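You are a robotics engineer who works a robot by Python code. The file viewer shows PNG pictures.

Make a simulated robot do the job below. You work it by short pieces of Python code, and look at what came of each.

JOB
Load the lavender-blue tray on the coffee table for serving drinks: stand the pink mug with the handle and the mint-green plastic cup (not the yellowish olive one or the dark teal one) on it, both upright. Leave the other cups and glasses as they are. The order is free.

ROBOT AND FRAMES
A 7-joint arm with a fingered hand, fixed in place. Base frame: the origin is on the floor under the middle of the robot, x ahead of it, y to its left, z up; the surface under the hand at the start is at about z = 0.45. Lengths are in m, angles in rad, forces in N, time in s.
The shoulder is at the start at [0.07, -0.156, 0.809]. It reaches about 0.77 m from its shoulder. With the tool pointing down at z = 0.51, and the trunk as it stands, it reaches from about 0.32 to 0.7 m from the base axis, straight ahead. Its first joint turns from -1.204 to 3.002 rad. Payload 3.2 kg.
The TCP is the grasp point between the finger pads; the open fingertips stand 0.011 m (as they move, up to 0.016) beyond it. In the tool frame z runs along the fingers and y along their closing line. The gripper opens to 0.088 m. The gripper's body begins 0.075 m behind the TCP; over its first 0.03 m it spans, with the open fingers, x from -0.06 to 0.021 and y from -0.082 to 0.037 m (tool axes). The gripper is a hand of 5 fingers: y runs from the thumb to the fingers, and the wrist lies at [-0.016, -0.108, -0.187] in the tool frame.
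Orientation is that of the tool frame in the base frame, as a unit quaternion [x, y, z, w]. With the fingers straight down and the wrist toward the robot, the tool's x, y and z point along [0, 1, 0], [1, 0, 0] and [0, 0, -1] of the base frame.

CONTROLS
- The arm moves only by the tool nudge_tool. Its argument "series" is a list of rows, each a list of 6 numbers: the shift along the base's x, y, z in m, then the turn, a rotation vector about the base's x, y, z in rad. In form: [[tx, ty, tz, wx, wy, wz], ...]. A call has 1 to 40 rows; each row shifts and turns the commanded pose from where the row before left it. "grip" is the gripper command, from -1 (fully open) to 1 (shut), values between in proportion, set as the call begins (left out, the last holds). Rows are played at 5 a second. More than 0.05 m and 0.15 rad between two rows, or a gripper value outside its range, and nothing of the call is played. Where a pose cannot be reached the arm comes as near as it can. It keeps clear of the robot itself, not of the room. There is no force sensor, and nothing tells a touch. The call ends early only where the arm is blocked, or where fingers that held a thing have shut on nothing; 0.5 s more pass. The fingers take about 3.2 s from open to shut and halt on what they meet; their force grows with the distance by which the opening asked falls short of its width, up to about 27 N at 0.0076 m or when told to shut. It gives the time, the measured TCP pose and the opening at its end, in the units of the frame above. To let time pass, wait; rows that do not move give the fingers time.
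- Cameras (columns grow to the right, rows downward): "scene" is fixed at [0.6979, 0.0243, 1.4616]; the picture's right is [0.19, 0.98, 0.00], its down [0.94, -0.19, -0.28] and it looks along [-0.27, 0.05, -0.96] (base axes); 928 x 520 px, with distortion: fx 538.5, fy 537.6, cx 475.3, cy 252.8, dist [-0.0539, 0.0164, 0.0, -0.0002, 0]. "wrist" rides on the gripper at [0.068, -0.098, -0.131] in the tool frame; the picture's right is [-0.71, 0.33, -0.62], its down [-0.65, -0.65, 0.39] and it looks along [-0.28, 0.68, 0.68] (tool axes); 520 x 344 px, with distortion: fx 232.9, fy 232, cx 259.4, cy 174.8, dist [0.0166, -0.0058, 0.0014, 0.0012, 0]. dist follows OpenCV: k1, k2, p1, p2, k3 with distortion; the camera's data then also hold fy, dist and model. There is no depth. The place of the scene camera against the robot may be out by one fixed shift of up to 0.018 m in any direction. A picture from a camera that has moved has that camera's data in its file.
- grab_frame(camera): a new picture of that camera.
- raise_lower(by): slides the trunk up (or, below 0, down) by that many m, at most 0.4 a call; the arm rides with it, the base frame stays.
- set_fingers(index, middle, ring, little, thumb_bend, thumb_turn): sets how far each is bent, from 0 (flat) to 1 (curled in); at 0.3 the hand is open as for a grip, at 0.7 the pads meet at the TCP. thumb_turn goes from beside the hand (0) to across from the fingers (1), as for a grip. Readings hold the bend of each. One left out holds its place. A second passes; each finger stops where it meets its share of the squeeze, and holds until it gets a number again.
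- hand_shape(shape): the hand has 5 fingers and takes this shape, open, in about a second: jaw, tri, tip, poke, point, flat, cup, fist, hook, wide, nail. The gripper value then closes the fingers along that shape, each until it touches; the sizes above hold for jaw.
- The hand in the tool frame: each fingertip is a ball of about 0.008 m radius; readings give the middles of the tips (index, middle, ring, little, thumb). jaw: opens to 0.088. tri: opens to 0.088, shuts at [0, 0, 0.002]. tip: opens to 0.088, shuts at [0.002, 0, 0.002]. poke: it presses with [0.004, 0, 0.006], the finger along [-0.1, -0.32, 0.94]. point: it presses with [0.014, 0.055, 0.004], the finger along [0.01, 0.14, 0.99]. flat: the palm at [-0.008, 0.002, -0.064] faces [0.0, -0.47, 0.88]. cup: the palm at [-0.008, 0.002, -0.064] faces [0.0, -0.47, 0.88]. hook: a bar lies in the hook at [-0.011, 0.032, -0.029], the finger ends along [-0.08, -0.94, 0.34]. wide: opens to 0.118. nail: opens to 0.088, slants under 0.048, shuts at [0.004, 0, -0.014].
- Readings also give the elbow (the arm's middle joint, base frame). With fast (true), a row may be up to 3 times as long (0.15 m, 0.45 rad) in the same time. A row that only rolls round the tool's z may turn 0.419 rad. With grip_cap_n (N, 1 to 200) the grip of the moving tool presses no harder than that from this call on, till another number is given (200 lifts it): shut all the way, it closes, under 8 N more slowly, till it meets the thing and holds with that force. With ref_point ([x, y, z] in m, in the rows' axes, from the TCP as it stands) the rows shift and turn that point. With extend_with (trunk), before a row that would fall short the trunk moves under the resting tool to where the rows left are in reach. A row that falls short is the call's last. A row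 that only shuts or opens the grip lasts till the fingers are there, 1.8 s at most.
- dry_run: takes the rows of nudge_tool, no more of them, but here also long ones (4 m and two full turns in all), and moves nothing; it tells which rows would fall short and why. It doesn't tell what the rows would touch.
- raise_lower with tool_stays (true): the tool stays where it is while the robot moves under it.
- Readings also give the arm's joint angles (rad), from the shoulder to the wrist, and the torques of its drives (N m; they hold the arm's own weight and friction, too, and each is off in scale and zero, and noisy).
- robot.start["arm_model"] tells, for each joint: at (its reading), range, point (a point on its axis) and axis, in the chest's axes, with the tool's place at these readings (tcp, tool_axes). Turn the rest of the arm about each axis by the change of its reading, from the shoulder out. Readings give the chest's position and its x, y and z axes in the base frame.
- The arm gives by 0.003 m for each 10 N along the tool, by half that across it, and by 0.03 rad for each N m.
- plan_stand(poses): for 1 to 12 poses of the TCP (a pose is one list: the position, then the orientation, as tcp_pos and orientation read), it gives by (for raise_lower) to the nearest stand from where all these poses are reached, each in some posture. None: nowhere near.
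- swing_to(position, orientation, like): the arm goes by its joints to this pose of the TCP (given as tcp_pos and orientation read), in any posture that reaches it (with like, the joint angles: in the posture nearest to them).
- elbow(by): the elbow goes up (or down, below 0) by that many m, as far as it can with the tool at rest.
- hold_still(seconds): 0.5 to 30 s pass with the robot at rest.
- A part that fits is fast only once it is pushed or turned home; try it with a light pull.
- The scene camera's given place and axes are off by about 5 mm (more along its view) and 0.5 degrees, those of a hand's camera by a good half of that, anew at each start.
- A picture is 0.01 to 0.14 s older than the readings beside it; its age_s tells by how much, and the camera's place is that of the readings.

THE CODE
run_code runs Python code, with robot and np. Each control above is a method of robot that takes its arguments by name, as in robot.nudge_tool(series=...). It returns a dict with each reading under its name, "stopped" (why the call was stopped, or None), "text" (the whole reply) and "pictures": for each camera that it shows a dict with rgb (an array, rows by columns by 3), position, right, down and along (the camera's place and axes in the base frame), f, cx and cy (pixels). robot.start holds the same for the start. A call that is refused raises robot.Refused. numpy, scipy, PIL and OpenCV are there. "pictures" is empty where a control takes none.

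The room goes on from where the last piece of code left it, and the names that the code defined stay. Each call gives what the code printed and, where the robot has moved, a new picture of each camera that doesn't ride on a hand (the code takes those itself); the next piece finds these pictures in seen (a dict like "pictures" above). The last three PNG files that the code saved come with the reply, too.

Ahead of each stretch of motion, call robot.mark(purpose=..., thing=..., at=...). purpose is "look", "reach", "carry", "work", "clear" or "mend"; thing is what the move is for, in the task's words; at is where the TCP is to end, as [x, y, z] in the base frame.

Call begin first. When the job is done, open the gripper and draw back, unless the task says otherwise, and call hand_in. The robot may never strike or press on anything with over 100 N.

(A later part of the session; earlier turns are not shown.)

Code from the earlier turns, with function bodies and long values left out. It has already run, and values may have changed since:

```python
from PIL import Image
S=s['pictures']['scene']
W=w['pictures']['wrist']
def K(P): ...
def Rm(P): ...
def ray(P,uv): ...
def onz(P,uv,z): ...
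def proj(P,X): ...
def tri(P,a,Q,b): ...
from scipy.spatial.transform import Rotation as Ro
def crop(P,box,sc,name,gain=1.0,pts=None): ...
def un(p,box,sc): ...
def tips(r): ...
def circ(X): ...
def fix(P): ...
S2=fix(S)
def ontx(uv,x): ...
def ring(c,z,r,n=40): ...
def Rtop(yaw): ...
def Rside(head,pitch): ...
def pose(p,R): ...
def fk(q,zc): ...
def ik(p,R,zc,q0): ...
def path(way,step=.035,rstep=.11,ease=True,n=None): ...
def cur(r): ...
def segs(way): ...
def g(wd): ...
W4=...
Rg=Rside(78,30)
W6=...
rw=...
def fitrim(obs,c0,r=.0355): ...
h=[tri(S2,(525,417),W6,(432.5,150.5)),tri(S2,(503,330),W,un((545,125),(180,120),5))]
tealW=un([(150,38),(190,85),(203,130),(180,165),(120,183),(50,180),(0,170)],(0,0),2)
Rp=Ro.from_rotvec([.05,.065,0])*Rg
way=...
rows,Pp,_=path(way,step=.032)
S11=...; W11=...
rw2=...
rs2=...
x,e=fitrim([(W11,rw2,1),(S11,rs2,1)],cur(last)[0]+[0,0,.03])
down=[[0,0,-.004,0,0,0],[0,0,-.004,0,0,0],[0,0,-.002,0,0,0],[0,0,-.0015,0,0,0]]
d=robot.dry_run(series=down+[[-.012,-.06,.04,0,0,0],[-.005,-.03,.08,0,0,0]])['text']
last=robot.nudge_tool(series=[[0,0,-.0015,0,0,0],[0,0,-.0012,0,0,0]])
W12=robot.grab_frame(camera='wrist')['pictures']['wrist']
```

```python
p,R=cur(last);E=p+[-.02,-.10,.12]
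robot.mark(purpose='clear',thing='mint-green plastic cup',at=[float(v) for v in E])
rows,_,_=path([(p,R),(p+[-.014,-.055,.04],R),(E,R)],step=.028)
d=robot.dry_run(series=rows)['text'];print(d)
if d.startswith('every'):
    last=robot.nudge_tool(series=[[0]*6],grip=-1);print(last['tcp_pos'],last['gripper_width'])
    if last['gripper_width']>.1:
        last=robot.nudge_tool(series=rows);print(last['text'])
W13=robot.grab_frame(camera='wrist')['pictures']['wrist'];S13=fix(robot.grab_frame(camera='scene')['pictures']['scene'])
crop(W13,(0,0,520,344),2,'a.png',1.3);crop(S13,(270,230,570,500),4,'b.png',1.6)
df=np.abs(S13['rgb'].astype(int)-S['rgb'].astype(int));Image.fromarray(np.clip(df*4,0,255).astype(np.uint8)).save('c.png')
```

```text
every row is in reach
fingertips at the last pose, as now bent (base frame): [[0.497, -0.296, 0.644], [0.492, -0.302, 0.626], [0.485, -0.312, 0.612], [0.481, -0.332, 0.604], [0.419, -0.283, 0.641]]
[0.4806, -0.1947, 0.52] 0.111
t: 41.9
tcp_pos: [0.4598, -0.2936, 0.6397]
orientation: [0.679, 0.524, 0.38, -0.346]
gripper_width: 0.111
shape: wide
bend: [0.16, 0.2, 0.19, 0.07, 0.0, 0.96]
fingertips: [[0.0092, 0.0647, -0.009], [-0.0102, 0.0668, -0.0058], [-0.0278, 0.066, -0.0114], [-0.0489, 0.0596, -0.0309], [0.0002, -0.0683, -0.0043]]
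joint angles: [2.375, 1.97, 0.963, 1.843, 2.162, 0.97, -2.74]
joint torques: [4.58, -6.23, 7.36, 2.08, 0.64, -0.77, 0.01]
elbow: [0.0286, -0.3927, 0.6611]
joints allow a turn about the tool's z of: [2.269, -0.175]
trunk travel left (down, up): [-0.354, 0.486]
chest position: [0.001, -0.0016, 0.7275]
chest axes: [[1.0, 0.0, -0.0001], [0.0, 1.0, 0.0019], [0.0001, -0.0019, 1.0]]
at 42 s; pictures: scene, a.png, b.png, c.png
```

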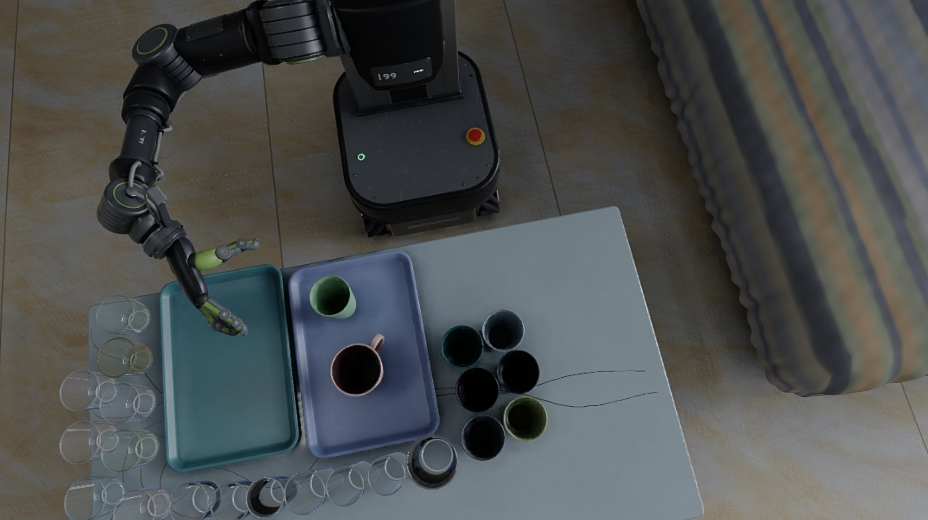

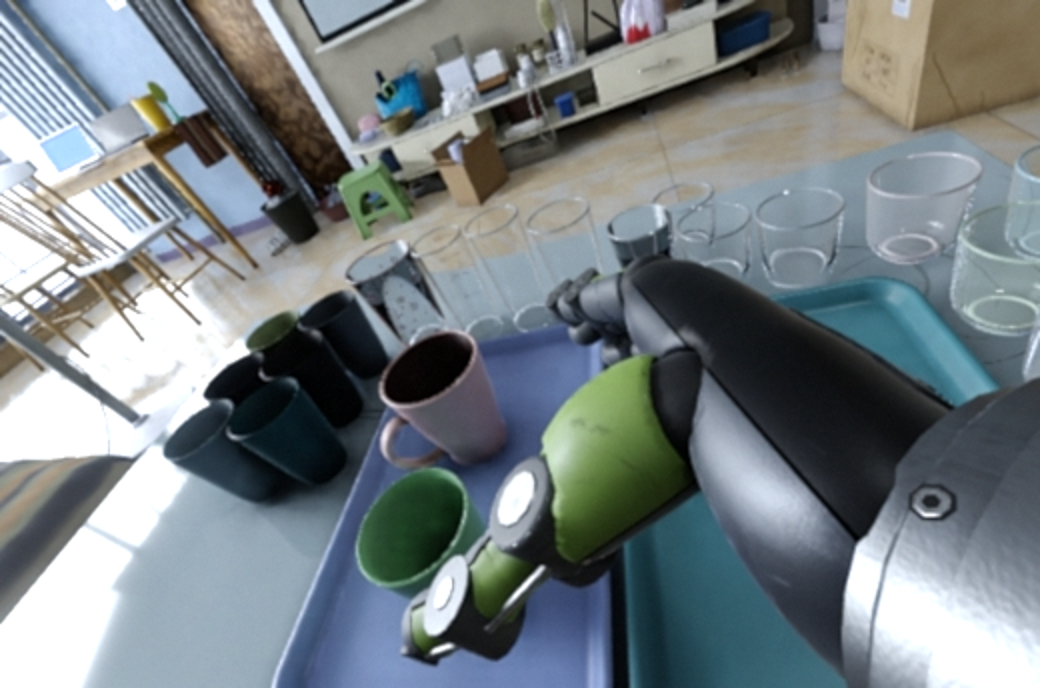

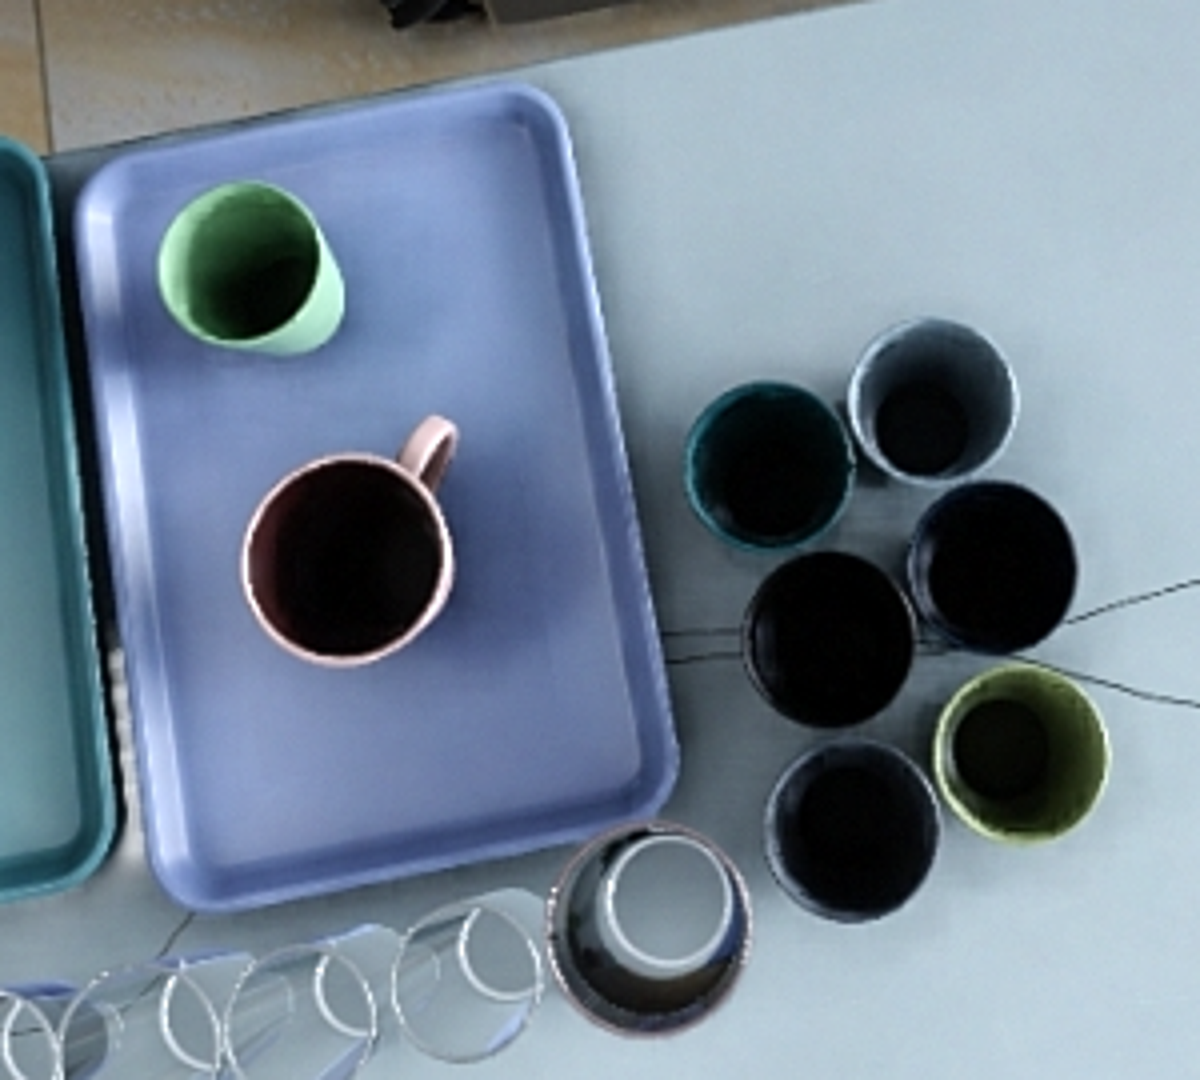

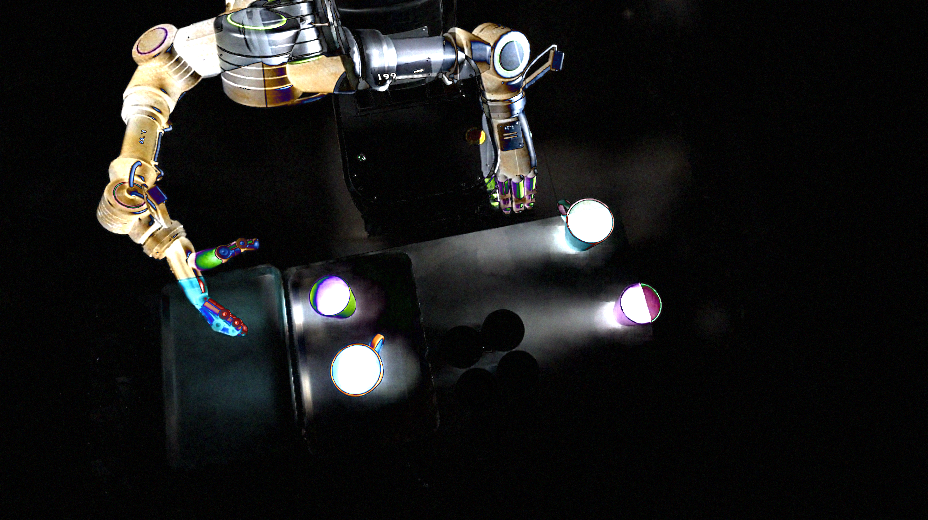

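Request:
hand_in()

```text
Handed in.
```

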